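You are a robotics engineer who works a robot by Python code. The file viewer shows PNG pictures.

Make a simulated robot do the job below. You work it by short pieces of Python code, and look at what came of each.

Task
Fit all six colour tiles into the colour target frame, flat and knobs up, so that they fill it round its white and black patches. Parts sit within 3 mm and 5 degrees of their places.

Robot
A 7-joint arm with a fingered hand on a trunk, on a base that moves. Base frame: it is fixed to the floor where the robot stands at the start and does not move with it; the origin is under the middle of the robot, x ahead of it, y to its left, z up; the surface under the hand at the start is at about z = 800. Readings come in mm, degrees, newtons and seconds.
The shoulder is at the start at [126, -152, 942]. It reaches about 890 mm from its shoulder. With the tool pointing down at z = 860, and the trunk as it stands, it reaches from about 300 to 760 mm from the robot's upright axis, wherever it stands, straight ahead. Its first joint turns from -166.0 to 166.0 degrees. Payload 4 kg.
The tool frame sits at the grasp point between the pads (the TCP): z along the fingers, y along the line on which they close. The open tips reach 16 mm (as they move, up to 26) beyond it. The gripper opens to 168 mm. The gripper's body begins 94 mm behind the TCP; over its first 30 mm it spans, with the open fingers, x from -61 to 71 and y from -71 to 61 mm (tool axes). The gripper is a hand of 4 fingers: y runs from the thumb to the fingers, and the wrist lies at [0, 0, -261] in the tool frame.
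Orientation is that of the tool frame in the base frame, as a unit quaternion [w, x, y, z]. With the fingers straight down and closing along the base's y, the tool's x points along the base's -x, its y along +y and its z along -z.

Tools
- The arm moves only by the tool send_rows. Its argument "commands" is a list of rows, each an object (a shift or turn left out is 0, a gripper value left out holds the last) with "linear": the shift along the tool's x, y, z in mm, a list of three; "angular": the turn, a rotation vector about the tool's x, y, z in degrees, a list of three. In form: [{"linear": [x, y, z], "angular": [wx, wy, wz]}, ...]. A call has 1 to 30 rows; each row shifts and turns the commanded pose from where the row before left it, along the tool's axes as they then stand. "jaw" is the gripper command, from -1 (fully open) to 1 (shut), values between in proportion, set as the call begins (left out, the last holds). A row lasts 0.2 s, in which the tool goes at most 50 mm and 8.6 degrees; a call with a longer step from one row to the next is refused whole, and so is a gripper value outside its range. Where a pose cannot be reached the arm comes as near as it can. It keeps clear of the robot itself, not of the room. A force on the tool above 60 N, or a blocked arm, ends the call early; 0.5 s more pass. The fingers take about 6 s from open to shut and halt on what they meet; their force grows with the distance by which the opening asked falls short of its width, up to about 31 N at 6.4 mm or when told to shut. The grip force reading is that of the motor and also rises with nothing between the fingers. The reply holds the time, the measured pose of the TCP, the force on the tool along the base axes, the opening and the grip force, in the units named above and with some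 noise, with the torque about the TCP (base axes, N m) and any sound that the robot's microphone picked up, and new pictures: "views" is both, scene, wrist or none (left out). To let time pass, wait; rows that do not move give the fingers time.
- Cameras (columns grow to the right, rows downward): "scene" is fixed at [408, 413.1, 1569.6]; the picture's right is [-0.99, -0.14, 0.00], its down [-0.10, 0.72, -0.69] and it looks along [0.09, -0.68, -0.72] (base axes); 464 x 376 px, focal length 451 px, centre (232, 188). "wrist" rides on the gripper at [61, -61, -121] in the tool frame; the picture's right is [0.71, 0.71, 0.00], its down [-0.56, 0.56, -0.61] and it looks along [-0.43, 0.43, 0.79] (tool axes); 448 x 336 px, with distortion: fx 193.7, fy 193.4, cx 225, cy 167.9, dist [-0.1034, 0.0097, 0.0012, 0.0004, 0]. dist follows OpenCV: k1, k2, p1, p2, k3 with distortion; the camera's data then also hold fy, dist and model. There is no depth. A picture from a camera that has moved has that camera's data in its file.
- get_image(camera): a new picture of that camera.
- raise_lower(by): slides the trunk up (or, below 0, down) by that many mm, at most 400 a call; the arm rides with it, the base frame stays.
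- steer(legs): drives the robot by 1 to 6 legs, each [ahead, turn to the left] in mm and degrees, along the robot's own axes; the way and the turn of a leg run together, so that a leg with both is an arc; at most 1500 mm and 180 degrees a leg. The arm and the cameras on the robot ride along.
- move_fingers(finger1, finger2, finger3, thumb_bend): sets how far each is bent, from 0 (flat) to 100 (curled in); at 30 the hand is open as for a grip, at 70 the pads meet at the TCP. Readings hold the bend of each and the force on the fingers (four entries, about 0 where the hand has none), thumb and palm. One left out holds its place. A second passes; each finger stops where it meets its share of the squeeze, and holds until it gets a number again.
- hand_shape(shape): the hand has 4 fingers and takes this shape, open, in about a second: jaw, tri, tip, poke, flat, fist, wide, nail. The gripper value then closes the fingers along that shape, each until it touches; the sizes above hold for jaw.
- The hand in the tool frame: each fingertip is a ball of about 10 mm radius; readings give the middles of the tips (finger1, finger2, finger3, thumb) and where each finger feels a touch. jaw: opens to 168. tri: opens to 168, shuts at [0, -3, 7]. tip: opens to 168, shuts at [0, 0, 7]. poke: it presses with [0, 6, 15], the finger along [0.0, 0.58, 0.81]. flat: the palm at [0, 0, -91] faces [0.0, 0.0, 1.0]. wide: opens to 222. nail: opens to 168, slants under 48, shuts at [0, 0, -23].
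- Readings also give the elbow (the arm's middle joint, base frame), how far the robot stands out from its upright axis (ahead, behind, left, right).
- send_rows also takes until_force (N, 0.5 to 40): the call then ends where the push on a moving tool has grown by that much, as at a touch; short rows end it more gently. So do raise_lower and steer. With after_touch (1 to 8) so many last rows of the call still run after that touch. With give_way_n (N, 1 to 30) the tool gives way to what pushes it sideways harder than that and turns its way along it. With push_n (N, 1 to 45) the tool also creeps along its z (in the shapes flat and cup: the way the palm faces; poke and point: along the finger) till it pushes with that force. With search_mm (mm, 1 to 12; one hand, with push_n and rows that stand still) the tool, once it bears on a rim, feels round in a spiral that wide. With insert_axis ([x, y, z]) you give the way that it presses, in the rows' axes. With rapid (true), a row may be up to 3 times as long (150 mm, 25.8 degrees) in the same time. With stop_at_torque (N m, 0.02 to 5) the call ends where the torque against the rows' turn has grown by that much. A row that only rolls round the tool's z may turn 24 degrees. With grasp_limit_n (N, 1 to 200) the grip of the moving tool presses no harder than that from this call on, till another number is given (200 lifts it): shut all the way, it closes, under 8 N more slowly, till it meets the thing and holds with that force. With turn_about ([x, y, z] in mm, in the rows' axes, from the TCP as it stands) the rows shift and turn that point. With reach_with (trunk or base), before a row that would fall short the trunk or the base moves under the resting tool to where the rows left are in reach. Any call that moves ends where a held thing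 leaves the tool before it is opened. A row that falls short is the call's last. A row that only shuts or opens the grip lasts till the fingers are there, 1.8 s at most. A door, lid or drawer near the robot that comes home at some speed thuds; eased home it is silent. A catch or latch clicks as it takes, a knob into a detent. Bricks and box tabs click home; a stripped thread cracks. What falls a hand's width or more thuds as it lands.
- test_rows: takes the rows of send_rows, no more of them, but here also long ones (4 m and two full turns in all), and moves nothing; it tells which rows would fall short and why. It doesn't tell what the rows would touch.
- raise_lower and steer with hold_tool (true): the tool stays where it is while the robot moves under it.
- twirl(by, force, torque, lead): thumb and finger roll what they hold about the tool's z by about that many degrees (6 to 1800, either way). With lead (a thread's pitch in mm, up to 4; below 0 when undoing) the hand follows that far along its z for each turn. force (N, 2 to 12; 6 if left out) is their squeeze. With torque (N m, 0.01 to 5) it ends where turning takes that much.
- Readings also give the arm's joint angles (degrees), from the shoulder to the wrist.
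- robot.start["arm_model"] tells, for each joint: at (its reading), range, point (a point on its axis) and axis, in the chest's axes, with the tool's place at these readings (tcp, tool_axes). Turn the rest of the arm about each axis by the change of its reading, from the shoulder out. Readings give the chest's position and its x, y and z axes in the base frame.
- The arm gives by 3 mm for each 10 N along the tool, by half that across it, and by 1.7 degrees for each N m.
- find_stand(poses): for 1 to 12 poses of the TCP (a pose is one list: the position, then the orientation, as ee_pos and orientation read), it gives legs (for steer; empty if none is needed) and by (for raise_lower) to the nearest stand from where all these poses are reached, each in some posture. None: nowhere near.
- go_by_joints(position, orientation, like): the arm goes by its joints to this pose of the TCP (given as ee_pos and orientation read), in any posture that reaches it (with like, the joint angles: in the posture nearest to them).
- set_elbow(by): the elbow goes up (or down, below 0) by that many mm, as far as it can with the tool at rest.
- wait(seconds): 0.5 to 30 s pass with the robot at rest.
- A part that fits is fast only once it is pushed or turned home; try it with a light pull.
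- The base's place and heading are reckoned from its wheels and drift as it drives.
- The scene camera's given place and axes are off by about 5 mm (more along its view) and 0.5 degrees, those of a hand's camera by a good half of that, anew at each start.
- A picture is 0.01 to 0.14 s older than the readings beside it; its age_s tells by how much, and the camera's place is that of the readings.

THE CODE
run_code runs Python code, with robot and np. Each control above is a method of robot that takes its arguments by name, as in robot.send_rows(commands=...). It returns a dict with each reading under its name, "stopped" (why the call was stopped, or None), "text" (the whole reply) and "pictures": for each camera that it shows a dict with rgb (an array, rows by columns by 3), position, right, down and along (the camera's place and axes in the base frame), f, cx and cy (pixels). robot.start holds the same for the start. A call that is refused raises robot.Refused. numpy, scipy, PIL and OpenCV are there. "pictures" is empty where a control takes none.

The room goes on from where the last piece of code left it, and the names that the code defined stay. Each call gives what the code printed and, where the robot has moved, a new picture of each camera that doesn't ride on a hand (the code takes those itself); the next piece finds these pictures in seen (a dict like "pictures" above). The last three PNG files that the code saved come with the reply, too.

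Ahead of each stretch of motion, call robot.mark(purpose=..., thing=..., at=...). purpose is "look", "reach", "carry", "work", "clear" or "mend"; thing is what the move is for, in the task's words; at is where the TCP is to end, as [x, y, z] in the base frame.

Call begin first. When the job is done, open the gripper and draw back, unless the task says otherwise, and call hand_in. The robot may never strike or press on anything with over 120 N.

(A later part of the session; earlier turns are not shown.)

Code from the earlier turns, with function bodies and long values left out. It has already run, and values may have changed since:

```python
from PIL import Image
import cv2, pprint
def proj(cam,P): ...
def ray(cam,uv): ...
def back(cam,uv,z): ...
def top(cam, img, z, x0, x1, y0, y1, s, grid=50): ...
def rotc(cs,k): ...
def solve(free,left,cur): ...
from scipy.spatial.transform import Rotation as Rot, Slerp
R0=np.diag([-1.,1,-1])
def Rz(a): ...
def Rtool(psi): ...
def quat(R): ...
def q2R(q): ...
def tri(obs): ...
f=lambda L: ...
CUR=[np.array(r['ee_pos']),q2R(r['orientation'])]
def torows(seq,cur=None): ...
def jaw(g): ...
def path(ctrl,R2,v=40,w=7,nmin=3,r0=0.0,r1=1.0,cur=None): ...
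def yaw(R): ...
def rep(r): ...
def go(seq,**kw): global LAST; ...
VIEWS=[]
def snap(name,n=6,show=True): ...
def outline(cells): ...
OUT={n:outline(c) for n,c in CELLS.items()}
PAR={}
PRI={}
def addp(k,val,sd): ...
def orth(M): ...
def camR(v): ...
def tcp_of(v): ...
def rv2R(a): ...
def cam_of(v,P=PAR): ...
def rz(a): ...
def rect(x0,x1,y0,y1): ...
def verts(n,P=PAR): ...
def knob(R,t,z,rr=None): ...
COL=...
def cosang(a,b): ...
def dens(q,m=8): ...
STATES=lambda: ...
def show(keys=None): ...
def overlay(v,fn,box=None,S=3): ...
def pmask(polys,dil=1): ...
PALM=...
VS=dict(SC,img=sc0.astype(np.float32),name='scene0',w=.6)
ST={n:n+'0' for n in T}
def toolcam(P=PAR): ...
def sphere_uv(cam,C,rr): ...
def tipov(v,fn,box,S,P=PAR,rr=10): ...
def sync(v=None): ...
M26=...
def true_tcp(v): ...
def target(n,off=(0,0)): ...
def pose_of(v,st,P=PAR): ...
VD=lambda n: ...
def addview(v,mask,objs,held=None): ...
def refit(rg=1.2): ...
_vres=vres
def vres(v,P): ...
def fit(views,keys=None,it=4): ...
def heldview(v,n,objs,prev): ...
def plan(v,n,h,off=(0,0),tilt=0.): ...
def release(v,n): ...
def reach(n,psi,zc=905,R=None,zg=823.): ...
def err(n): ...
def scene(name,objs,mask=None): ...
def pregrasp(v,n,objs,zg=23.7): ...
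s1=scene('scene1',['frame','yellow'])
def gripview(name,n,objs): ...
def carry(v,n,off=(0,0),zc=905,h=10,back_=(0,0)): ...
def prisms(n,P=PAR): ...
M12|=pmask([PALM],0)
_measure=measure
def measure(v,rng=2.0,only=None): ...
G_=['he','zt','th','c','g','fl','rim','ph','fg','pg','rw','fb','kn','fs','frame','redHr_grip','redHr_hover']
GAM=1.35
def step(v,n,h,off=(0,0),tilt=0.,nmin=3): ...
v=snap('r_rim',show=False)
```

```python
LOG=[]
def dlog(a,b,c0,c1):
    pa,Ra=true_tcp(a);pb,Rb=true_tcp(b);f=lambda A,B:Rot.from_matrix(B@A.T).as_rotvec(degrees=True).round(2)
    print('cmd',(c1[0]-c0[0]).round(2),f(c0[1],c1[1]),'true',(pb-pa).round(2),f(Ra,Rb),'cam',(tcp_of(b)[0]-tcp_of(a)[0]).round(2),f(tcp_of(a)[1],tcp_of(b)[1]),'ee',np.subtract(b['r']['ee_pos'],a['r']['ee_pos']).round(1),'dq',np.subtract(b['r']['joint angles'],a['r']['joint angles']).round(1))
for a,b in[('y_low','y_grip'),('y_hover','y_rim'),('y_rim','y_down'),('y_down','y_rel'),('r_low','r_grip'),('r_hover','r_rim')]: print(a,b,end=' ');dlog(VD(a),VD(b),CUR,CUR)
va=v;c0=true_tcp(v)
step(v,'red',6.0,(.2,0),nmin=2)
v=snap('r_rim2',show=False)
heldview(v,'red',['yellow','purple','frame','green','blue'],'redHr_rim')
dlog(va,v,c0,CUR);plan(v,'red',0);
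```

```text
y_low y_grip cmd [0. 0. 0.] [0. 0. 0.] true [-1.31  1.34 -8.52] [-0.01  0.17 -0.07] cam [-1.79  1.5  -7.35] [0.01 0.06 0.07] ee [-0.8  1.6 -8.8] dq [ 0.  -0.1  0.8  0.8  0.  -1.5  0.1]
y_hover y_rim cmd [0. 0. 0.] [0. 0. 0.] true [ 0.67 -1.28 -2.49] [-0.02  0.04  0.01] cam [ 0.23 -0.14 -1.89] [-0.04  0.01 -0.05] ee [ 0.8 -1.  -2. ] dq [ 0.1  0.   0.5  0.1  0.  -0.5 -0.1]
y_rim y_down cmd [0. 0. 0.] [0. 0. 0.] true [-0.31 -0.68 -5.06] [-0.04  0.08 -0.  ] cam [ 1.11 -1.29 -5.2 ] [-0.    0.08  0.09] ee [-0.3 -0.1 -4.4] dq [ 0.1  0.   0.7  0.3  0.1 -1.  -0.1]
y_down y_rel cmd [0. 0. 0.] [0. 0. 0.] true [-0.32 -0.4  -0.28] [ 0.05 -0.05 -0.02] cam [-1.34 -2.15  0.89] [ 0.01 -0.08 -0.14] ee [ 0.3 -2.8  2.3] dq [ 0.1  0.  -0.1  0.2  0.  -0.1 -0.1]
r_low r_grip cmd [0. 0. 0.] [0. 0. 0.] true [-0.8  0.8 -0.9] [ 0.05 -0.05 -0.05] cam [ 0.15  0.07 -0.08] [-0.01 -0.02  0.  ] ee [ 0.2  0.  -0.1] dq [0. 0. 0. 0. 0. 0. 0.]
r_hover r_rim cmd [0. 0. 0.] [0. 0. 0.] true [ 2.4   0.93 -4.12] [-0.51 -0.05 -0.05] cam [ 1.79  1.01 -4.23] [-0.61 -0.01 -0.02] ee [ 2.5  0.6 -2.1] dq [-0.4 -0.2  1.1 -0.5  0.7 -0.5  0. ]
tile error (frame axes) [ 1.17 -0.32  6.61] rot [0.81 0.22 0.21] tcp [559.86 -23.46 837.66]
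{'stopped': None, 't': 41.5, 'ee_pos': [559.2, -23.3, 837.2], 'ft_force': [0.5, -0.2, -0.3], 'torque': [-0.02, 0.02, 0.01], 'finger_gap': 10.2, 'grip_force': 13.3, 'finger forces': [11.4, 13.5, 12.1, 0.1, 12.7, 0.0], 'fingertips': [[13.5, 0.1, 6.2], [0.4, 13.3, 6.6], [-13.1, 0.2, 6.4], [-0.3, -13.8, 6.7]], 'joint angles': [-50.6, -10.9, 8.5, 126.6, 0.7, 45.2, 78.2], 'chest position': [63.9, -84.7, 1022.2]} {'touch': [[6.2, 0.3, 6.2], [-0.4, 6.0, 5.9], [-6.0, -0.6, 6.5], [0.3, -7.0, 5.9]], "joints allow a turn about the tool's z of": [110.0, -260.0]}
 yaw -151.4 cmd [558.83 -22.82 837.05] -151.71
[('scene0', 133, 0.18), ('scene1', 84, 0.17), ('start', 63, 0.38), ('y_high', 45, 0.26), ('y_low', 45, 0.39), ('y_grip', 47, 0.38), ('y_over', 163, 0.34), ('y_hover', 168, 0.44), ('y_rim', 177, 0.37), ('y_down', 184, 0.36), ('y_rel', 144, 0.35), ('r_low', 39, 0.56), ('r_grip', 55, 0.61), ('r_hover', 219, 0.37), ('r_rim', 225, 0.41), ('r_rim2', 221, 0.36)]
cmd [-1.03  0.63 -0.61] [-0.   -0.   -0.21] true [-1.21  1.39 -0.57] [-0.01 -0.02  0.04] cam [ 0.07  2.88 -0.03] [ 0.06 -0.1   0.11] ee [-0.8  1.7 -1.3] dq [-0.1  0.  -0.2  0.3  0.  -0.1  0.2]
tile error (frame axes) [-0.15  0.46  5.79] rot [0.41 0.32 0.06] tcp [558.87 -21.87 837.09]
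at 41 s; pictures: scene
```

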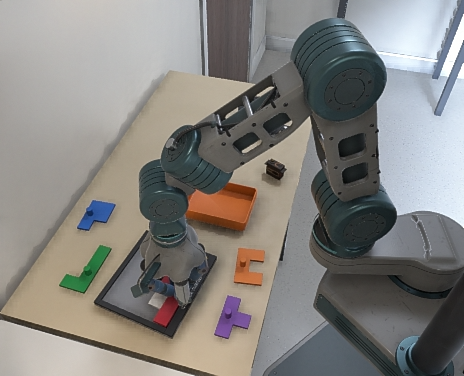

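```python
def insert(v,n,off=(0,0),gain=1.):
    CUR[:]=list(true_tcp(v));p2,R2=plan(v,n,-1.2,off);z0=CUR[0][2];xy=CUR[0][:2]+gain*(p2[:2]-CUR[0][:2])
    m=int(np.ceil((z0-p2[2])/1.25))
    return go([(np.r_[xy,z],R2) for z in np.linspace(z0,p2[2],m+1)[1:]],until_force=3)
va=v;c0=true_tcp(v)
insert(v,'red',(.1,.05))
v=snap('r_down')
heldview(v,'red',['yellow','purple','frame','green','blue'],'redHr_rim2')
dlog(va,v,c0,CUR);plan(v,'red',0);
```

```text
tile error (frame axes) [-0.25  0.41  5.79] rot [0.41 0.32 0.06] tcp [558.87 -21.87 837.09]
{'stopped': "stopped in row 6: the force on the tool changed by as much as was asked; the commanded pose now lies on the row's line, as far along as the tool got", 't': 43.4, 'ee_pos': [558.9, -23.1, 831.8], 'ft_force': [-0.5, -0.2, 0.6], 'torque': [0.0, -0.03, 0.01], 'finger_gap': 10.2, 'grip_force': 14.2, 'finger forces': [11.7, 13.7, 12.3, 0.0, 12.8, 0.1], 'fingertips': [[13.5, 0.1, 6.2], [0.4, 13.3, 6.6], [-13.1, 0.2, 6.4], [-0.3, -13.8, 6.7]], 'joint angles': [-50.6, -10.9, 9.3, 126.9, 0.7, 44.0, 78.2], 'chest position': [63.8, -84.7, 1022.2]} {'touch': [[7.7, 0.0, 6.0], [0.5, 6.4, 6.4], [-6.2, -0.2, 5.9], [-0.1, -6.8, 5.6]], "joints allow a turn about the tool's z of": [100.0, -260.0], 'stopped in row 6': "the force on the tool changed by as much as was asked; the commanded pose now lies on the row's line, as far along as the tool got"}
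 yaw -151.4 cmd [559.   -22.33 830.1 ] -151.52
[('scene0', 134, 0.18), ('scene1', 84, 0.17), ('start', 64, 0.37), ('y_high', 45, 0.26), ('y_low', 45, 0.39), ('y_grip', 47, 0.38), ('y_over', 163, 0.34), ('y_hover', 168, 0.39), ('y_rim', 177, 0.38), ('y_down', 185, 0.36), ('y_rel', 145, 0.36), ('r_low', 39, 0.6), ('r_grip', 55, 0.6), ('r_hover', 220, 0.4), ('r_rim', 226, 0.43), ('r_rim2', 222, 0.36), ('r_down', 229, 0.39)]
cmd [ 0.13 -0.46 -6.99] [ 0.    0.   -0.06] true [-0.14 -0.44 -5.92] [-0.   -0.02 -0.02] cam [-0.12 -0.35 -5.6 ] [0.07 0.02 0.02] ee [-0.3  0.2 -5.4] dq [ 0.   0.   0.8  0.3  0.  -1.2  0. ]
tile error (frame axes) [-0.06 -0.45 -0.54] rot [0.17 0.14 0.02] tcp [558.89 -22.17 831.21]
at 43 s; pictures: scene, w0.png
```

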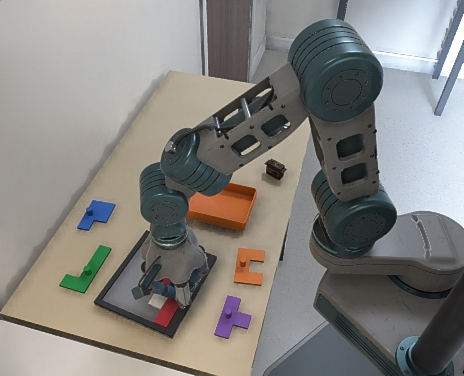

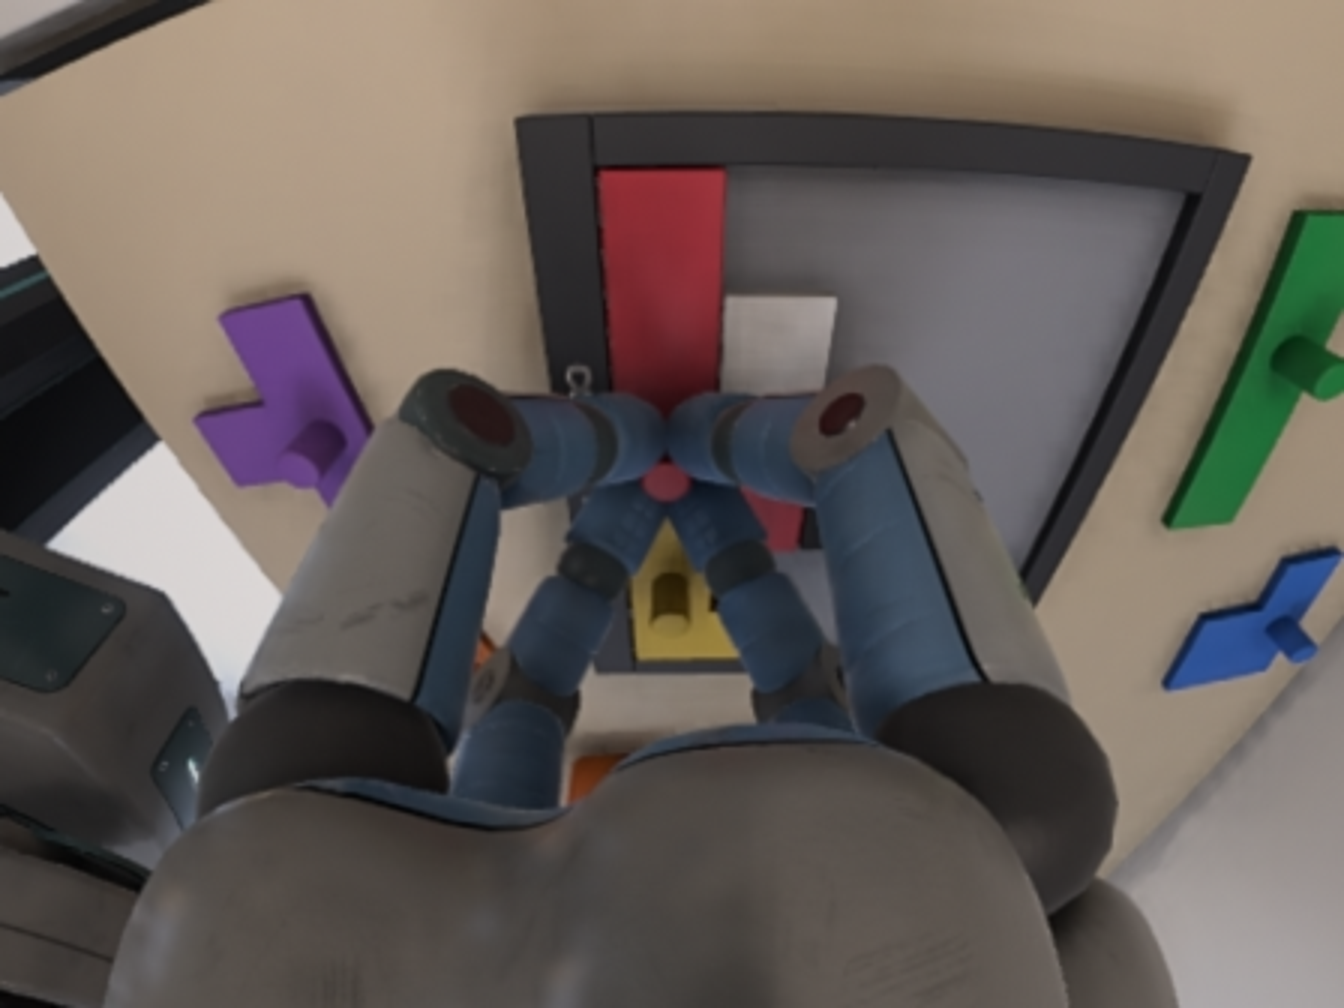

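```python
cs=cam_of(VS)
E=back(cs,[(0-.5,935/3-.5),(150+137/7-.5,493/7-.5)],800);print(E)
Ew=np.vstack([back(cam_of(VD('r_low')),[(1275/3-.5,0-.5),(1005/3-.5,410/3-.5)],800),back(cam_of(VD('y_down')),[(1192/3-.5,733/3-.5)],800),back(cam_of(VD('r_down')),[(1105/3-.5,875/3-.5)],800)]);print(Ew)
d=Ew[2]-E[1];ang=np.degrees(np.arctan2(-d[0],d[1]));wn=rz(ang)@[1,0,0];wt=rz(ang)@[0,1,0];print(ang,E@wn,Ew@wn)
B=back(cs,[(150+810/7-.5,350/7-.5),(150+710/7-.5,572/7-.5)],0);print('skirting',B,B@wn)
print('blue knob',np.r_[PAR['blue0'][:2],0]@wn,PAR['blue0'])
# wrist width from the picture at the red tile
p,R=true_tcp(VD('r_low'));im=cv2.resize(s1['img'][20:200,80:200].astype(np.uint8),None,fx=6,fy=6,interpolation=cv2.INTER_CUBIC)
a=np.linspace(0,2*np.pi,50)
for z in(50,110,190,261,290):
    uv=proj(cs,p+np.c_[55*np.cos(a),55*np.sin(a),np.full(50,z)]);cv2.polylines(im,[np.round((uv-[80,20]+.5)*6).astype(np.int32)],True,(255,255,0),1)
Image.fromarray(im).save('s0.png')
```

```text
[[ 881.97879744   53.33937144  800.        ]
 [ 759.86208728 -810.8353462   800.        ]]
[[ 841.51121269 -225.6615526   800.        ]
 [ 826.85579988 -334.61342056  800.        ]
 [ 876.54729795   58.68449884  800.        ]
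 [ 791.44751526 -556.41628808  800.        ]]
-7.643145069777332 [867.04872046 860.95455952] [864.04855652 864.01424656 860.95455952 858.42093478]
skirting [[  532.87733936 -2437.13094831     0.        ]
 [  590.0052025  -2030.94532801     0.        ]] [852.28822545 854.88473653]
blue knob 814.5465999780148 [ 795.56408587 -195.86488334   -4.33063893]
at 43 s; pictures: s0.png
```

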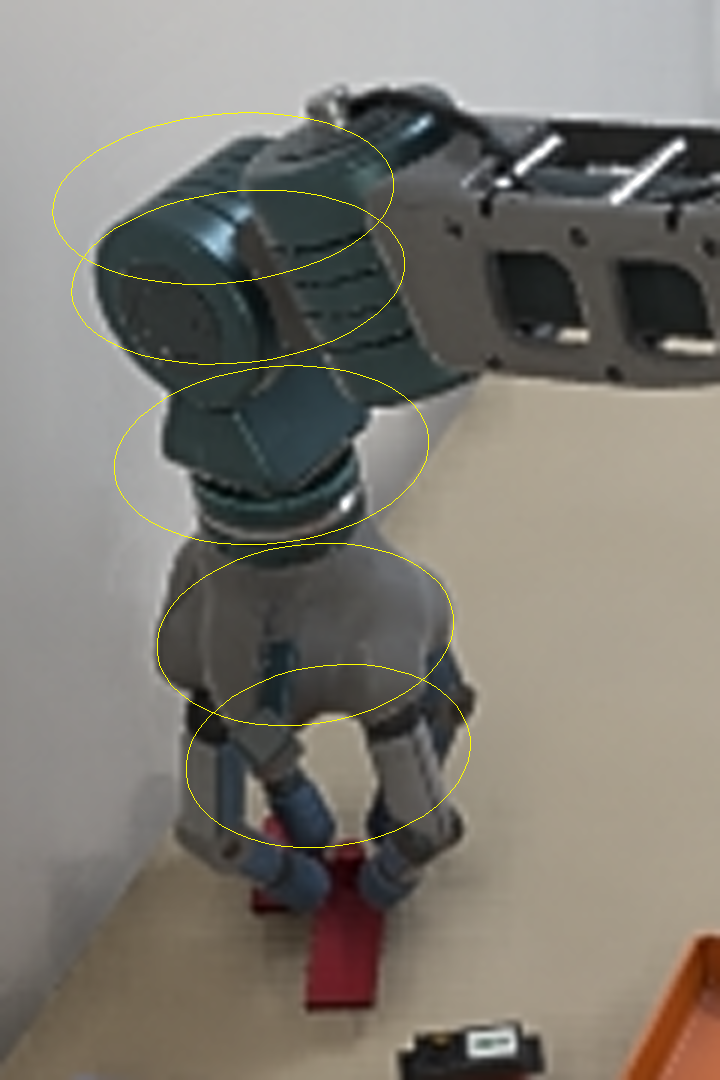

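```python
wn=rz(-8.1)@[1,0,0];wt=rz(-8.1)@[0,1,0]
def release(v,n):
    R,t=pose_of(v,v['obj'][n]);addp(n+'F',[t[0],t[1],np.degrees(np.arctan2(R[1,0],R[0,0]))],3);ST[n]=n+'F'
    CUR[:]=list(true_tcp(v))
    robot.mark(purpose='clear',thing=n+' colour tile',at=[float(a) for a in CUR[0]+[0,0,2]])
    return go([(CUR[0]+[0,0,dz],CUR[1]) for dz in(0,0,.5,2)],jaw=jaw(26))
release(v,'red')
Rb=rv2R(-2*wt)@Rtool(-53);g=np.r_[PAR['blue0'][:2],823.8];a,b,_=CUR[0]
robot.mark(purpose='reach',thing='blue colour tile',at=[float(x) for x in g])
pre=g-14*wn+[0,0,28]
seq=path([(a,b,855),(a,b,885),(pre[0]-40,pre[1]+10,885),pre],Rb,v=34,w=8,r0=.12,r1=.85)
print(len(seq),robot.test_rows(commands=torows(seq+[(g,Rb)]))['text'])
r=go(seq)
v=snap('b_pre')
addview(v,M26,['blue','green','frame']);refit();print(true_tcp(v)[0],pre,PAR['blue0'])
```

```text
{'stopped': None, 't': 45.1, 'ee_pos': [560.1, -22.4, 833.4], 'ft_force': [-0.6, -0.1, -0.8], 'torque': [0.0, 0.0, -0.03], 'finger_gap': 27.6, 'grip_force': 0.1, 'finger forces': [0.0, 0.0, 0.0, 0.0, 0.1, 0.0], 'fingertips': [[23.4, 0.2, 6.0], [0.6, 22.1, 6.3], [-22.3, 0.3, 5.6], [0.0, -21.7, 6.1]], 'joint angles': [-50.6, -10.9, 9.1, 126.7, 0.7, 44.4, 78.2], 'chest position': [63.8, -84.7, 1022.2]} {"joints allow a turn about the tool's z of": [100.0, -260.0]}
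 yaw -151.4 cmd [558.89 -22.17 833.21] -151.48
22 every row is in reach
fingertips at the last pose, as now bent (base frame): [[781.0, -180.0, 818.0], [812.0, -185.0, 818.0], [808.0, -216.0, 819.0], [777.0, -212.0, 818.0]]
{'stopped': None, 't': 49.8, 'ee_pos': [781.2, -196.3, 852.8], 'ft_force': [-0.1, 0.2, 0.9], 'torque': [0.03, -0.02, -0.03], 'finger_gap': 27.6, 'grip_force': 0.0, 'finger forces': [0.1, 0.0, 0.1, 0.0, 0.0, 0.0], 'fingertips': [[23.4, 0.2, 6.0], [-0.3, 23.4, 7.1], [-22.3, 0.3, 5.6], [0.0, -21.7, 6.1]], 'joint angles': [-29.3, -12.2, 49.3, 58.3, 0.3, 70.4, -39.7], 'chest position': [63.9, -84.7, 1022.2]} {"joints allow a turn about the tool's z of": [220.0, -130.0]}
 yaw -53.39 cmd [ 781.7  -193.89  851.8 ] -53.0
[('scene0', 134, 0.17), ('scene1', 84, 0.17), ('start', 64, 0.37), ('y_high', 45, 0.24), ('y_low', 45, 0.38), ('y_grip', 47, 0.39), ('y_over', 164, 0.36), ('y_hover', 166, 0.39), ('y_rim', 176, 0.38), ('y_down', 184, 0.36), ('y_rel', 144, 0.36), ('r_low', 39, 0.6), ('r_grip', 55, 0.6), ('r_hover', 221, 0.48), ('r_rim', 226, 0.43), ('r_rim2', 221, 0.35), ('r_down', 229, 0.39), ('b_pre', 42, 0.37)]
[ 779.48829765 -195.20206157  851.72161773] [ 781.70375466 -193.89226609  851.8       ] [ 795.59350477 -196.0034912    -4.43606961]
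at 50 s; pictures: scene, w0.png
```

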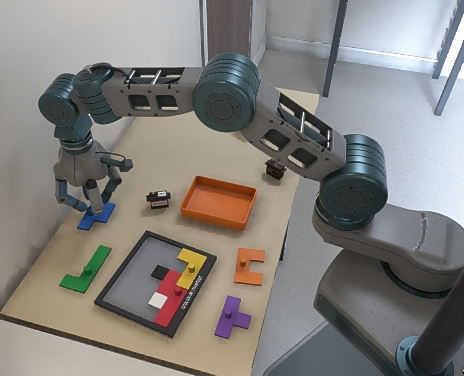

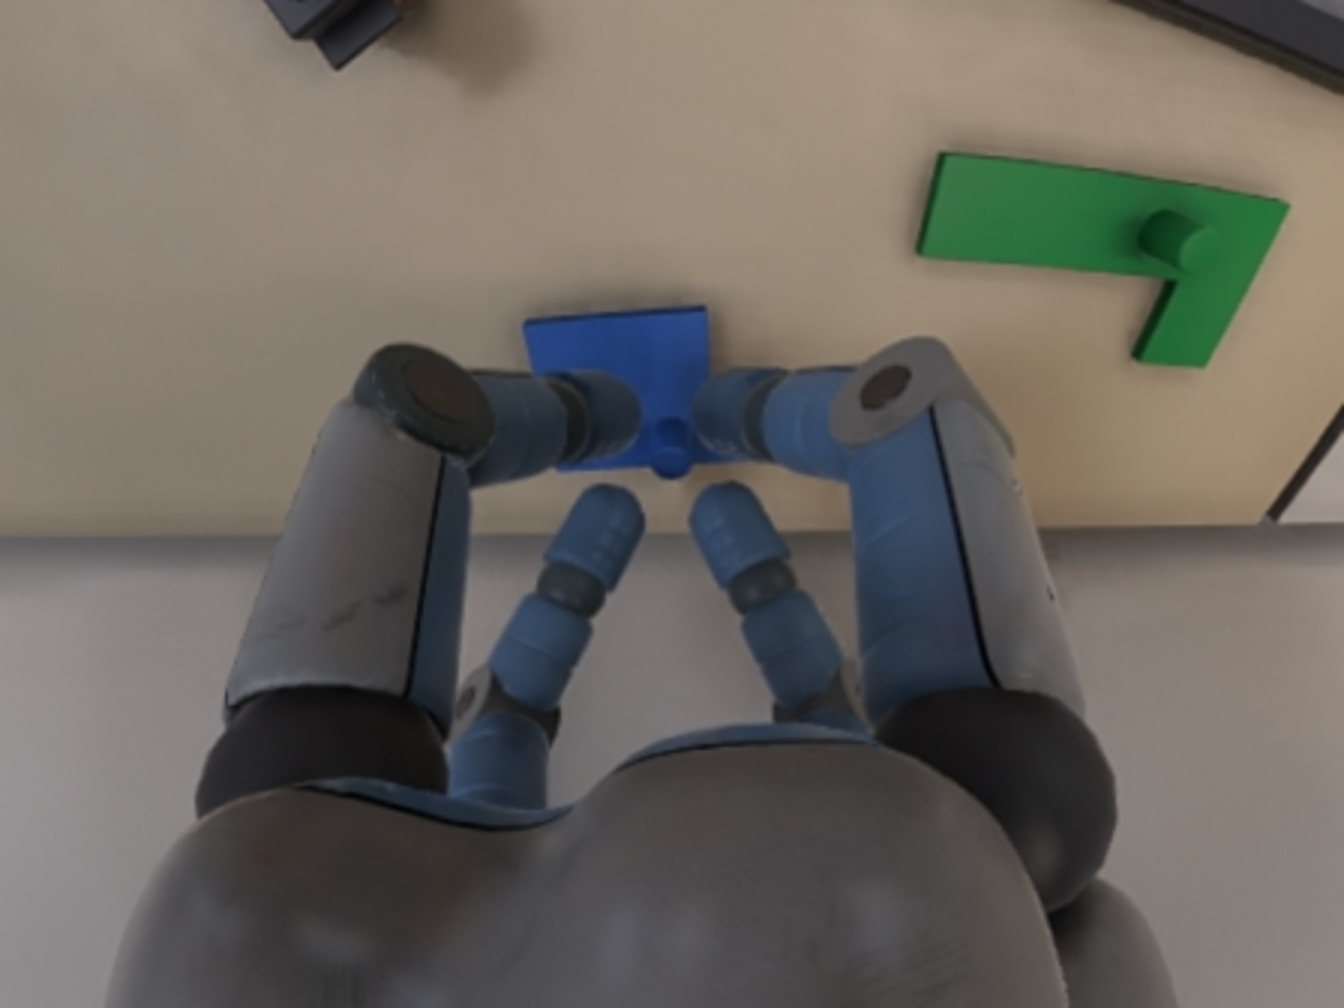

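```python
s2=scene('scene2',['frame','yellow','red']);VIEWS.insert(2,s2);refit();print(err('yellow'),err('red'))
CUR[0]=(CUR[0]+true_tcp(v)[0])/2
g=np.r_[PAR['blue0'][:2],824.0]
seq=path([g+[0,0,22],g],CUR[1],v=6,nmin=5)
r=go(seq+[seq[-1]],until_force=4)
v=snap('b_low')
g,R=pregrasp(v,'blue',['blue','green','frame'])
```

```text
[('scene0', 133, 0.18), ('scene1', 84, 0.17), ('scene2', 82, 0.19), ('start', 64, 0.37), ('y_high', 45, 0.26), ('y_low', 45, 0.39), ('y_grip', 47, 0.38), ('y_over', 163, 0.36), ('y_hover', 168, 0.4), ('y_rim', 176, 0.38), ('y_down', 185, 0.37), ('y_rel', 145, 0.36), ('r_low', 39, 0.57), ('r_grip', 55, 0.59), ('r_hover', 220, 0.41), ('r_rim', 226, 0.43), ('r_rim2', 221, 0.35), ('r_down', 229, 0.38), ('b_pre', 42, 0.39)]
[ 0.69 -0.84 -0.27] [ 0.25 -0.85 -0.36]
{'stopped': None, 't': 52.1, 'ee_pos': [796.5, -197.4, 824.3], 'ft_force': [0.3, 0.4, 0.4], 'torque': [-0.03, -0.03, -0.02], 'finger_gap': 27.6, 'grip_force': 0.0, 'finger forces': [0.0, 0.0, 0.0, 0.0, 0.0, 0.1], 'fingertips': [[23.4, 0.2, 6.0], [-0.3, 23.4, 7.1], [-22.3, 0.3, 5.6], [0.0, -21.7, 6.1]], 'joint angles': [-30.3, -10.7, 55.8, 52.1, 0.3, 69.9, -40.1], 'chest position': [63.8, -84.7, 1022.2]} {"joints allow a turn about the tool's z of": [220.0, -130.0]}
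 yaw -53.39 cmd [ 795.61 -195.99  824.  ] -53.0
[('scene0', 133, 0.18), ('scene1', 84, 0.17), ('scene2', 82, 0.18), ('start', 64, 0.36), ('y_high', 45, 0.24), ('y_low', 45, 0.38), ('y_grip', 47, 0.37), ('y_over', 163, 0.36), ('y_hover', 167, 0.4), ('y_rim', 177, 0.4), ('y_down', 184, 0.37), ('y_rel', 144, 0.36), ('r_low', 39, 0.61), ('r_grip', 55, 0.6), ('r_hover', 220, 0.4), ('r_rim', 226, 0.43), ('r_rim2', 221, 0.35), ('r_down', 229, 0.38), ('b_pre', 41, 0.36), ('b_low', 57, 0.44)]
tcp [ 795.   -197.46  823.97] offset [-0.67 -1.19  0.42] tool z [ 0.0371 -0.0038 -0.9993]
at 52 s; pictures: scene, w0.png
```

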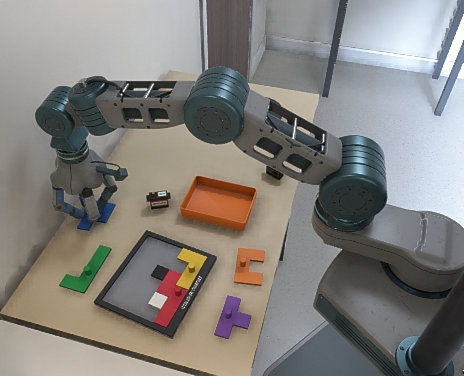

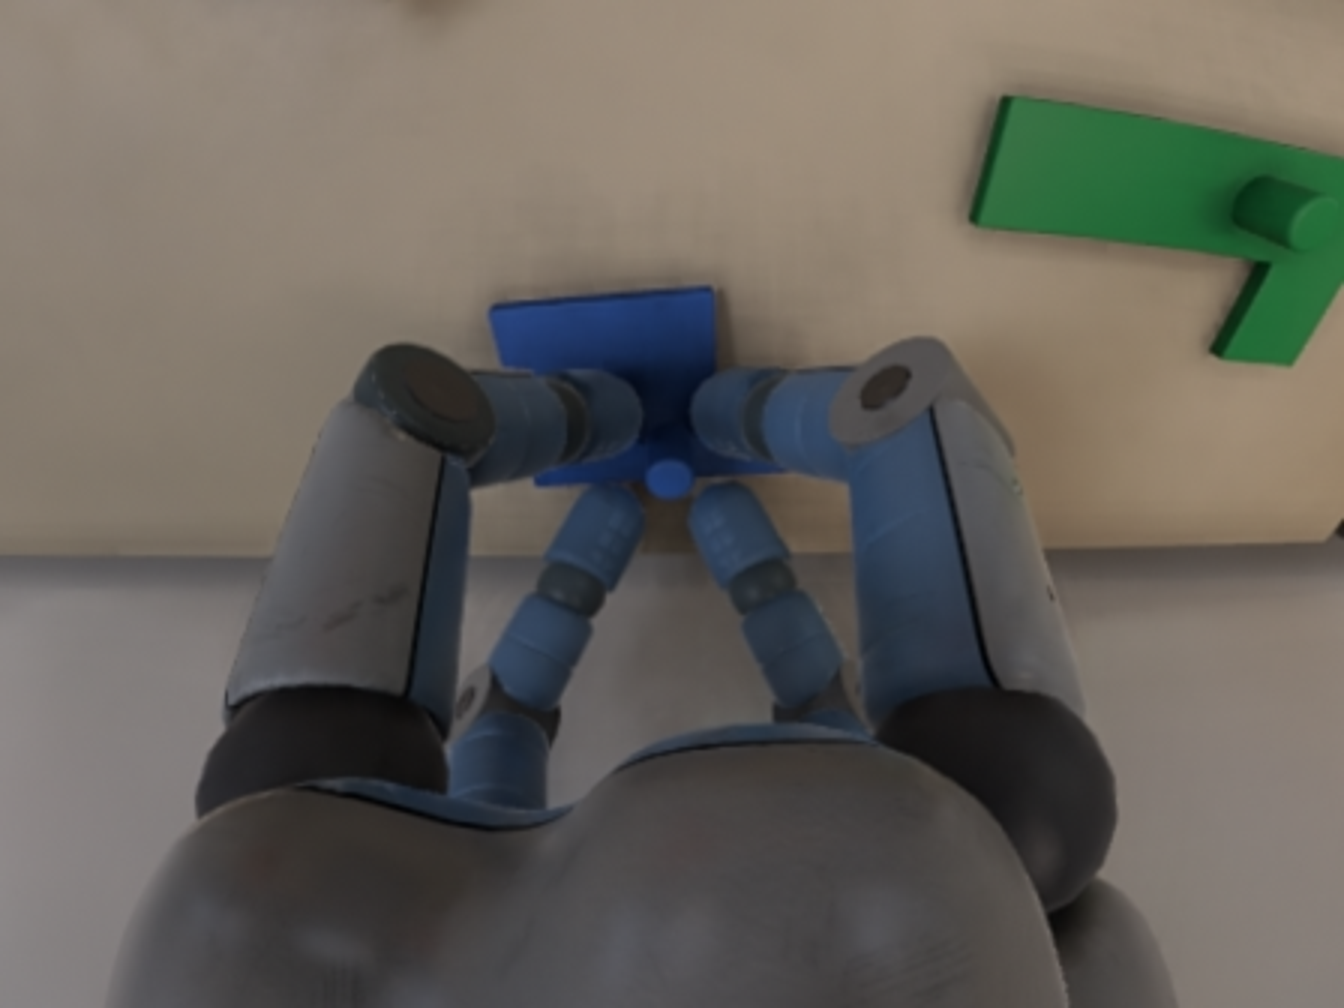

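```python
def addview(v,mask,objs,held=None):
    v['mask']=mask;v['obj']={n:ST[n] for n in objs};addp('v_'+v['name'],[0]*6,[1,1,1,.12,.12,.12]);keys=['v_'+v['name']]
    if held:
        n,a=held;st=n+'H'+v['name'];addp(st,[0,0,a,-23.5,*TILT0],[2,2,4,1.5,1.,1.]);v['obj'][n]=st;keys.append(st)
    for rg in(4,3,2,1.2): measure(v,rg);fit([v],keys)
for k in PRI:
    if k.startswith('v_'):PRI[k][1][:]=[1,1,1,.12,.12,.12]
def tilt0():
    z=(CUR[1]@R0).T@[0,0,1];return [-np.degrees(z[1]),np.degrees(z[0])]
r=go([(g,R)]*6,jaw=1,grasp_limit_n=14)
TILT0=tilt0();print(TILT0)
v=gripview('b_grip','blue',['green']);overlay(v,'w1.png',(150,80,300,200),8)
```

```text
{'stopped': None, 't': 53.6, 'ee_pos': [795.9, -196.9, 823.2], 'ft_force': [0.9, 0.2, 0.8], 'torque': [0.04, 0.01, -0.04], 'finger_gap': 8.5, 'grip_force': 13.5, 'finger forces': [13.2, 13.8, 12.9, 0.0, 13.7, 0.0], 'fingertips': [[13.0, 0.2, 6.1], [0.3, 14.0, 6.2], [-12.7, 0.1, 6.5], [0.3, -11.5, 5.7]], 'joint angles': [-30.4, -10.8, 55.9, 52.3, 0.2, 69.8, -40.0], 'chest position': [63.9, -84.7, 1022.2]} {'mean force': [-0.3, -0.11, 0.93], 'touch': [[6.7, -0.2, 7.3], [-0.2, 7.3, 5.7], [-6.1, -0.8, 6.4], [-0.6, -5.3, 5.9]], "joints allow a turn about the tool's z of": [220.0, -130.0]}
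 yaw -53.39 cmd [ 795.67 -196.27  823.55] -53.35
[np.float64(-1.5756487453138246), np.float64(1.4439900131451358)]
[('scene0', 133, 0.18), ('scene1', 84, 0.17), ('scene2', 82, 0.18), ('start', 63, 0.37), ('y_high', 45, 0.25), ('y_low', 45, 0.35), ('y_grip', 47, 0.39), ('y_over', 163, 0.36), ('y_hover', 168, 0.4), ('y_rim', 176, 0.39), ('y_down', 184, 0.39), ('y_rel', 145, 0.37), ('r_low', 39, 0.61), ('r_grip', 55, 0.58), ('r_hover', 220, 0.4), ('r_rim', 226, 0.43), ('r_rim2', 222, 0.35), ('r_down', 229, 0.38), ('b_pre', 42, 0.34), ('b_low', 58, 0.42), ('b_grip', 66, 0.45)]
before 48.85
blueHb_grip [  0.24   1.15  48.2  -23.21  -1.44   1.6 ] +- [0.24 0.23 0.2  0.48 0.26 0.31]
he [ 1.57 -2.57  0.78 -0.01 -0.05  0.29] +- [0.26 0.33 0.43 0.07 0.06 0.07]
at 54 s; pictures: scene, w0.png, w1.png
```

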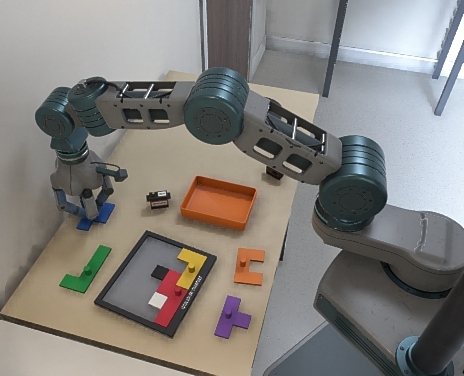

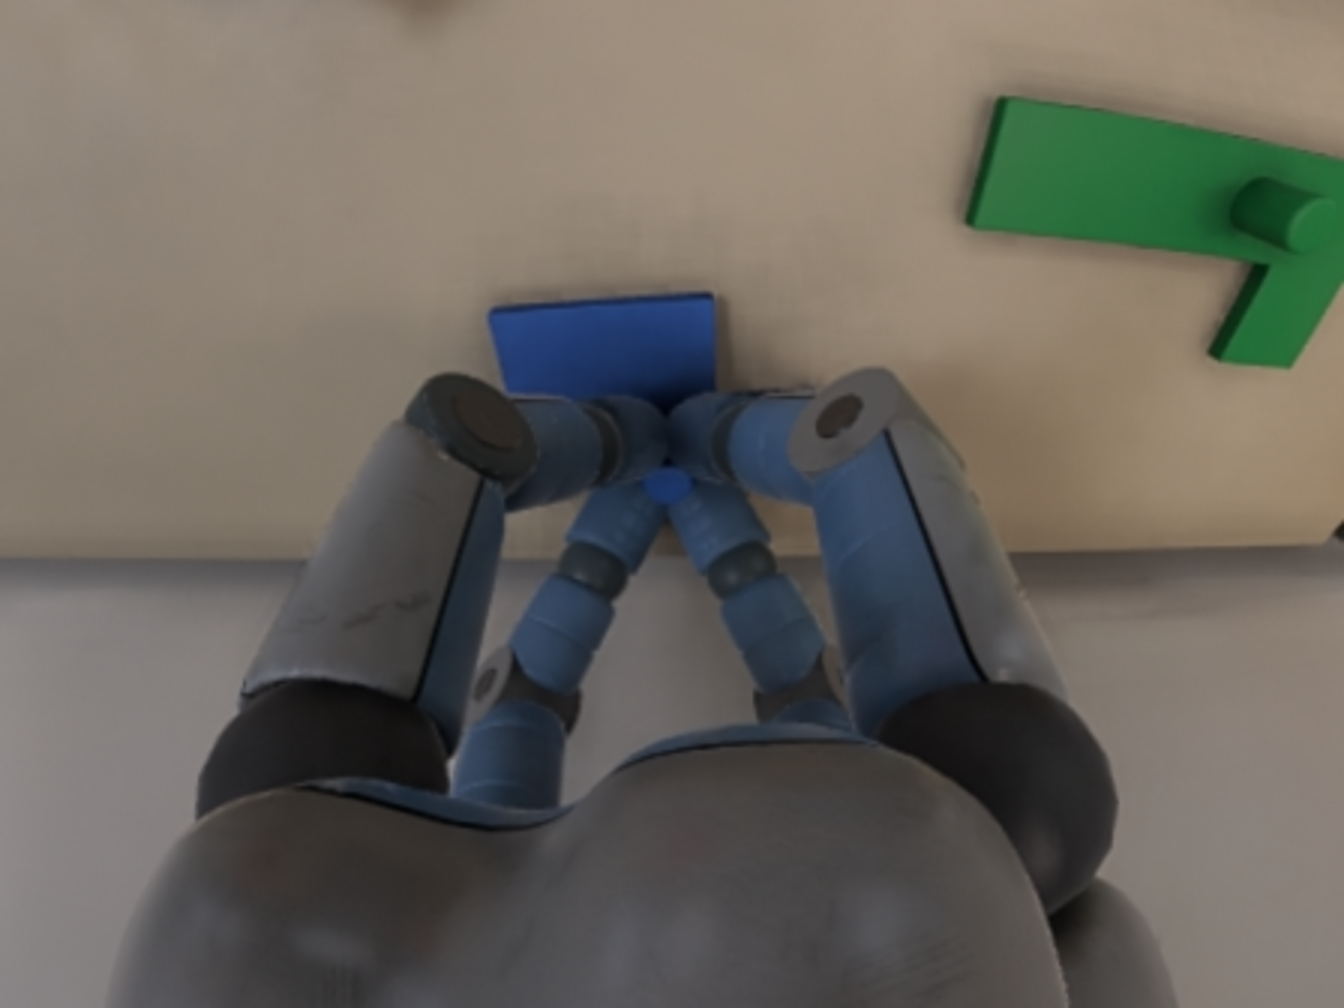

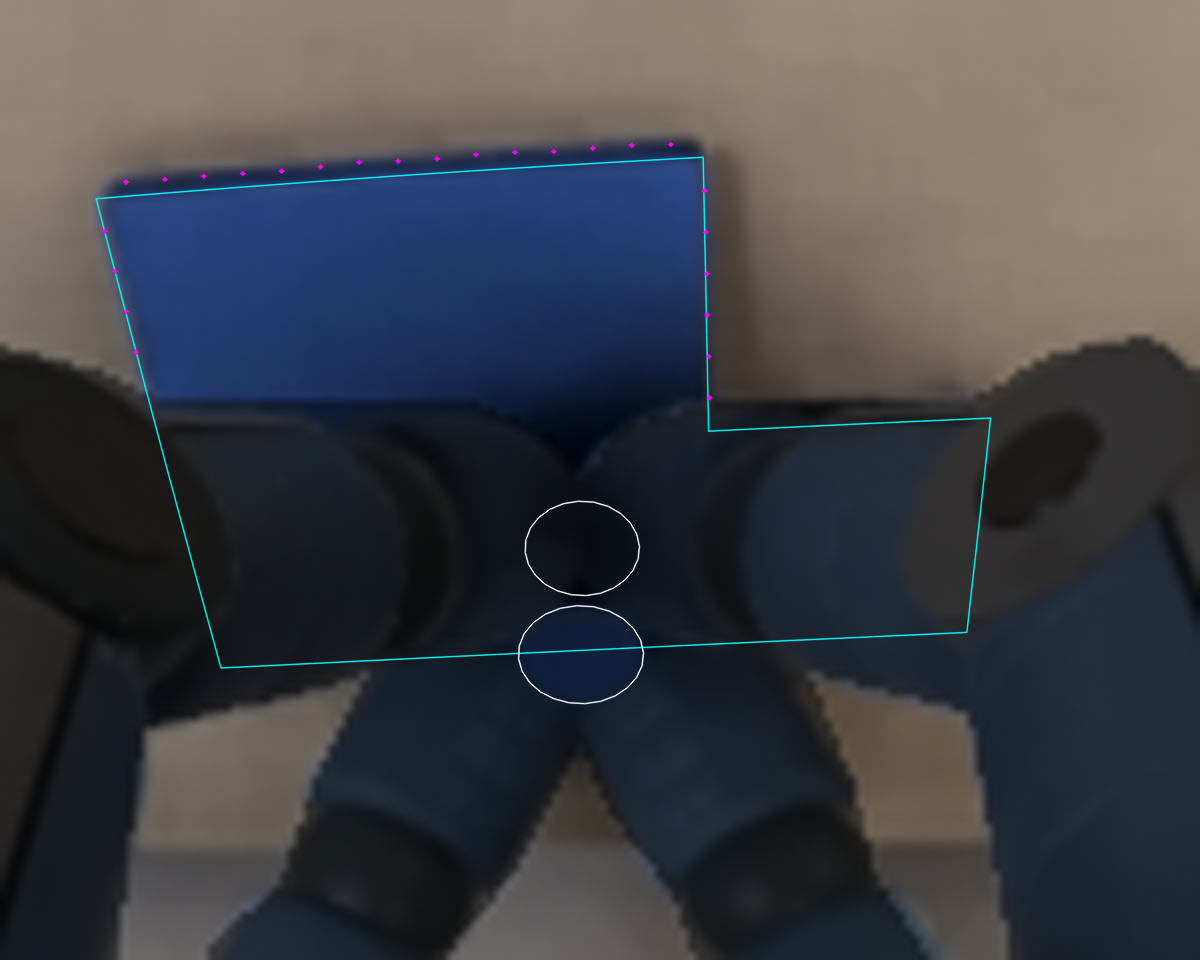

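```python
def carry(v,n,off=(0,0),zc=880,h=9,back_=(0,0),r0=.2,w=8):
    CUR[:]=list(true_tcp(v));p2,R2=plan(v,n,h,off);a,b,_=CUR[0];x,y,z=p2
    robot.mark(purpose='carry',thing=n+' colour tile',at=[float(x),float(y),float(z-h)])
    seq=path([(a+back_[0]*.4,b+back_[1]*.4,850),(a+back_[0],b+back_[1],zc),(x,y,zc),(x,y,z+20),(x,y,z)],R2,v=28,w=w,r0=r0,r1=.85)
    seq+=[(p2,R2)]*min(2,30-len(seq))
    t=robot.test_rows(commands=torows(seq))['text'];print(len(seq),t.split('\n')[0]);assert 'every row' in t
    return go(seq)
carry(v,'blue',(.1,.1),back_=(-45,6),r0=.26)
v=snap('b_hover')
heldview(v,'blue',['frame','green','red','yellow','purple'],'blueHb_grip')
plan(v,'blue',0);show(['he','frame','blueHb_grip','blueHb_hover','v_b_hover']);print(err('yellow'),err('red'))
overlay(v,'w1.png',None,3)
```

```text
tile error (frame axes) [192.05 -98.64  -8.57] rot [  0.21  -0.16 101.08] tcp [ 795.14 -195.43  822.4 ]
29 every row is in reach
{'stopped': None, 't': 59.5, 'ee_pos': [639.2, -45.8, 842.5], 'ft_force': [-0.8, -0.2, -0.4], 'torque': [0.03, -0.02, 0.01], 'finger_gap': 8.7, 'grip_force': 14.3, 'finger forces': [13.2, 13.7, 12.9, 0.1, 12.8, 0.1], 'fingertips': [[13.0, 0.2, 6.1], [0.3, 14.0, 6.2], [-12.7, 0.1, 6.5], [0.3, -11.5, 5.7]], 'joint angles': [-47.4, -9.6, 22.2, 106.0, 2.9, 52.9, 74.8], 'chest position': [63.9, -84.7, 1022.2]} {'mean force': [-0.11, -0.14, -0.25], 'touch': [[6.9, 0.1, 7.7], [0.1, 7.9, 5.7], [-6.5, -0.1, 5.4], [-0.2, -5.7, 6.1]], "joints allow a turn about the tool's z of": [110.0, -260.0]}
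 yaw -154.46 cmd [639.59 -44.88 839.97] -154.52
[('scene0', 133, 0.18), ('scene1', 84, 0.17), ('scene2', 82, 0.2), ('start', 63, 0.37), ('y_high', 45, 0.24), ('y_low', 45, 0.36), ('y_grip', 47, 0.42), ('y_over', 163, 0.37), ('y_hover', 167, 0.41), ('y_rim', 177, 0.41), ('y_down', 184, 0.38), ('y_rel', 144, 0.37), ('r_low', 39, 0.61), ('r_grip', 55, 0.57), ('r_hover', 220, 0.4), ('r_rim', 226, 0.42), ('r_rim2', 222, 0.35), ('r_down', 229, 0.38), ('b_pre', 42, 0.35), ('b_low', 57, 0.44), ('b_grip', 68, 0.42), ('b_hover', 215, 0.62)]
tile error (frame axes) [-0.14 -0.86 10.2 ] rot [ 0.15 -0.21  0.05] tcp [639.14 -45.88 840.97]
he [ 1.55 -2.57  0.87 -0.01 -0.07  0.29] +- [0.26 0.32 0.42 0.07 0.06 0.07]
frame [608.98 -51.9  -16.32] +- [0.31 0.29 0.08]
blueHb_grip [  0.23   1.14  48.21 -23.17  -1.45   1.67] +- [0.23 0.22 0.18 0.45 0.23 0.28]
blueHb_hover [  0.18   1.06  48.08 -23.02  -1.54   1.77] +- [0.24 0.23 0.21 0.46 0.31 0.37]
v_b_hover [-0.5  -0.09  0.43  0.   -0.11  0.  ] +- [0.35 0.3  0.28 0.04 0.04 0.04]
[ 0.69 -0.85 -0.28] [ 0.11 -0.6   0.  ]
at 60 s; pictures: scene, w0.png, w1.png
```

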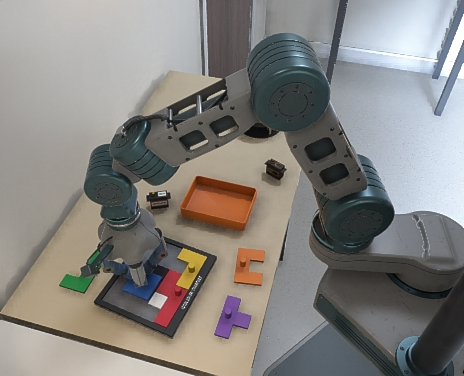

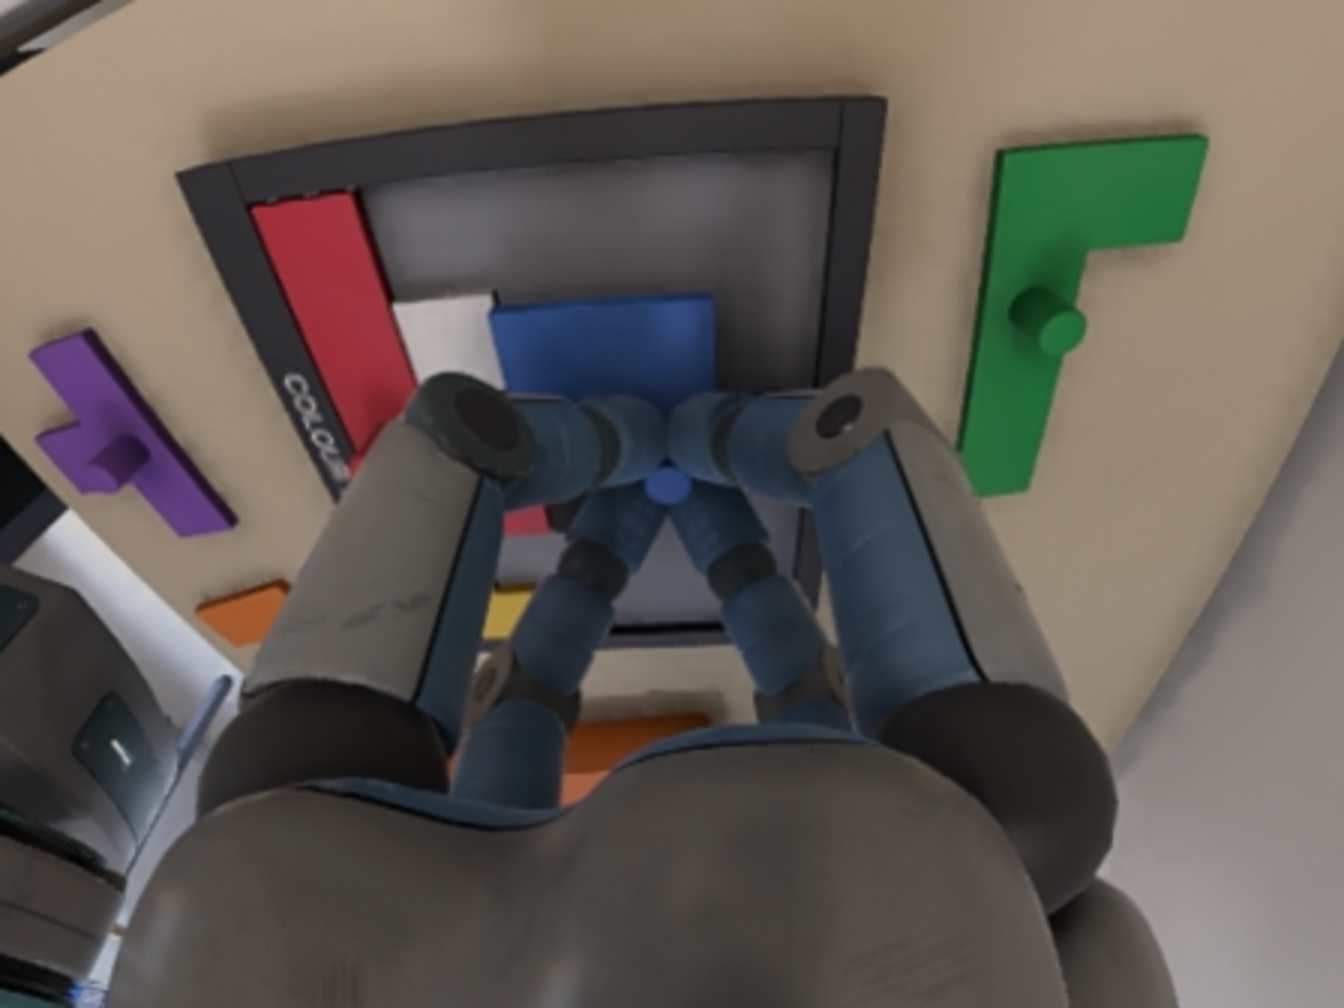

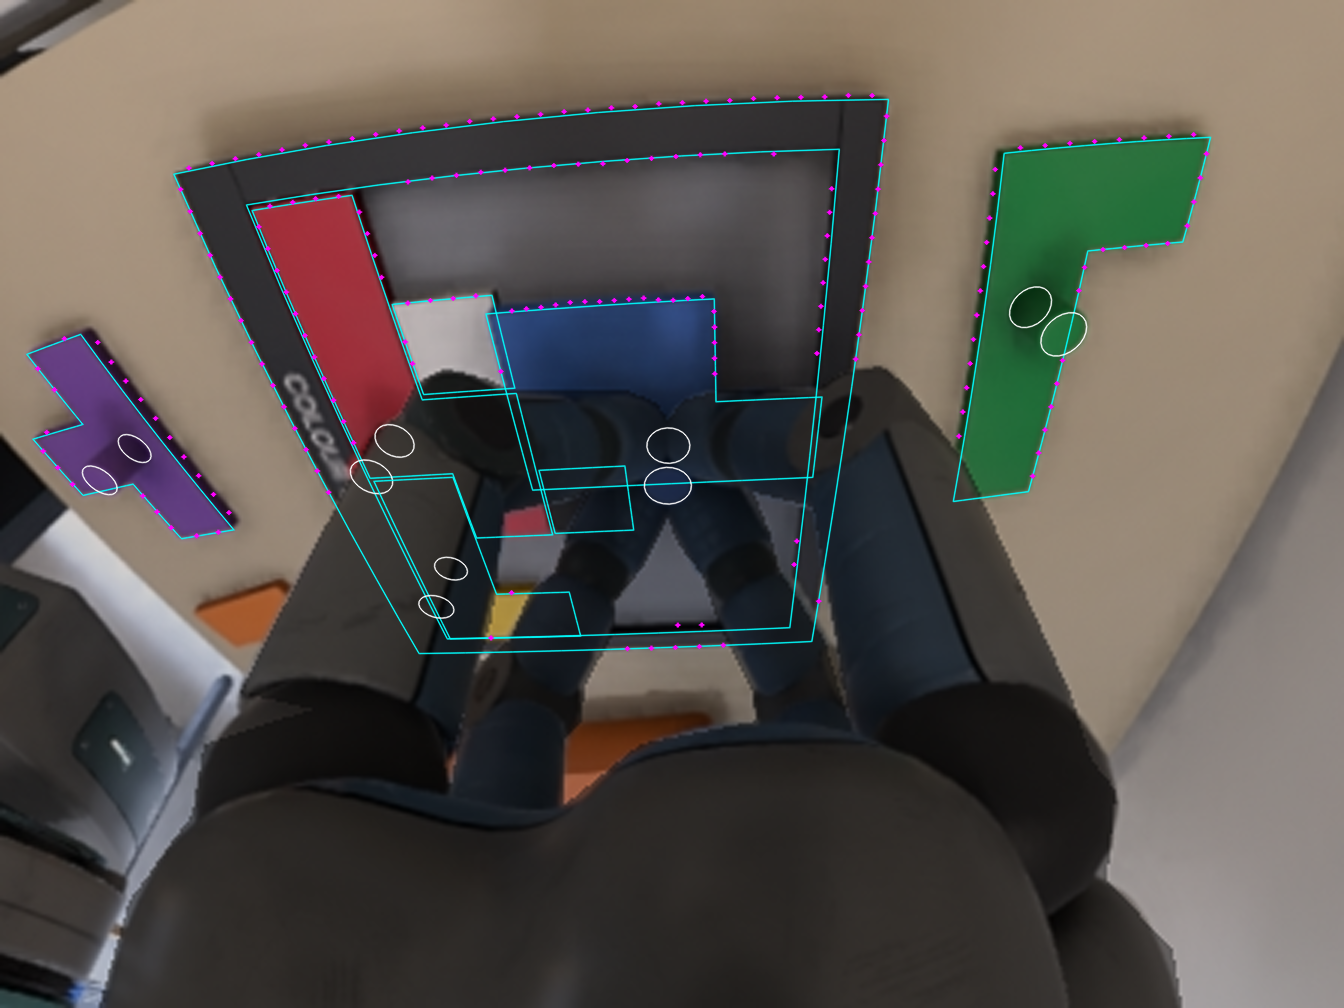

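```python
def terr(v,n):
    R,t=pose_of(v,v['obj'][n]);tx,ty,ta=target(n);e=rz(PAR['frame'][2]).T@(t-[tx,ty,PAR['zt'][0]+PAR['fl'][0]])
    return np.r_[e,(np.degrees(np.arctan2(R[1,0],R[0,0]))-ta+180)%360-180]
def rim_insert(v,n,objs,off,tol=.5):
    va=v;c0=true_tcp(v);step(v,n,6.2,off,nmin=3)
    v=snap(n+'_rim',show=False);heldview(v,n,objs,va['obj'][n]);dlog(va,v,c0,CUR);e=terr(v,n);print('at rim',e.round(2))
    if abs(e[:2]-off).max()>tol or abs(e[3])>.4: return v
    return do_insert(v,n,objs,off)
def do_insert(v,n,objs,off,name='_down'):
    va=v;c0=true_tcp(v);insert(v,n,off,.8)
    v=snap(n+name);heldview(v,n,objs,va['obj'][n]);dlog(va,v,c0,CUR);plan(v,n,0);return v
v=rim_insert(v,'blue',['frame','green','red','yellow','purple'],(.1,.05))
```

```text
tile error (frame axes) [-0.24 -0.91 10.2 ] rot [ 0.15 -0.21  0.05] tcp [639.14 -45.88 840.97]
{'stopped': None, 't': 60.4, 'ee_pos': [641.2, -46.9, 837.5], 'ft_force': [0.7, -0.7, -0.2], 'torque': [-0.01, 0.0, 0.0], 'finger_gap': 8.9, 'grip_force': 14.0, 'finger forces': [12.8, 13.6, 13.2, 0.0, 12.6, 0.0], 'fingertips': [[13.0, 0.2, 6.1], [0.4, 13.2, 7.0], [-12.7, 0.1, 6.5], [-0.2, -13.0, 5.7]], 'joint angles': [-47.5, -9.6, 22.9, 105.9, 2.9, 52.3, 74.8], 'chest position': [63.9, -84.7, 1022.2]} {'touch': [[6.4, 0.6, 6.0], [0.1, 7.9, 6.3], [-5.1, -0.3, 5.8], [0.0, -5.7, 6.8]], "joints allow a turn about the tool's z of": [110.0, -260.0]}
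 yaw -154.46 cmd [639.63 -45.08 836.97] -154.4
[('scene0', 133, 0.18), ('scene1', 83, 0.17), ('scene2', 82, 0.22), ('start', 63, 0.37), ('y_high', 45, 0.24), ('y_low', 45, 0.38), ('y_grip', 47, 0.39), ('y_over', 163, 0.37), ('y_hover', 168, 0.41), ('y_rim', 176, 0.4), ('y_down', 185, 0.38), ('y_rel', 144, 0.36), ('r_low', 39, 0.6), ('r_grip', 55, 0.57), ('r_hover', 220, 0.4), ('r_rim', 226, 0.42), ('r_rim2', 222, 0.34), ('r_down', 230, 0.37), ('b_pre', 42, 0.36), ('b_low', 56, 0.43), ('b_grip', 69, 0.41), ('b_hover', 216, 0.6), ('blue_rim', 217, 0.59)]
cmd [ 0.49  0.8  -4.  ] [-0.    0.   -0.05] true [ 1.35  0.54 -3.51] [ 0.01 -0.01  0.  ] cam [ 0.31  0.24 -3.79] [ 0.16  0.08 -0.02] ee [ 2.  -1.1 -5. ] dq [-0.1  0.   0.7 -0.1  0.  -0.6  0. ]
at rim [ 0.9   0.18  6.62 -0.06]
at 60 s; pictures: scene
```

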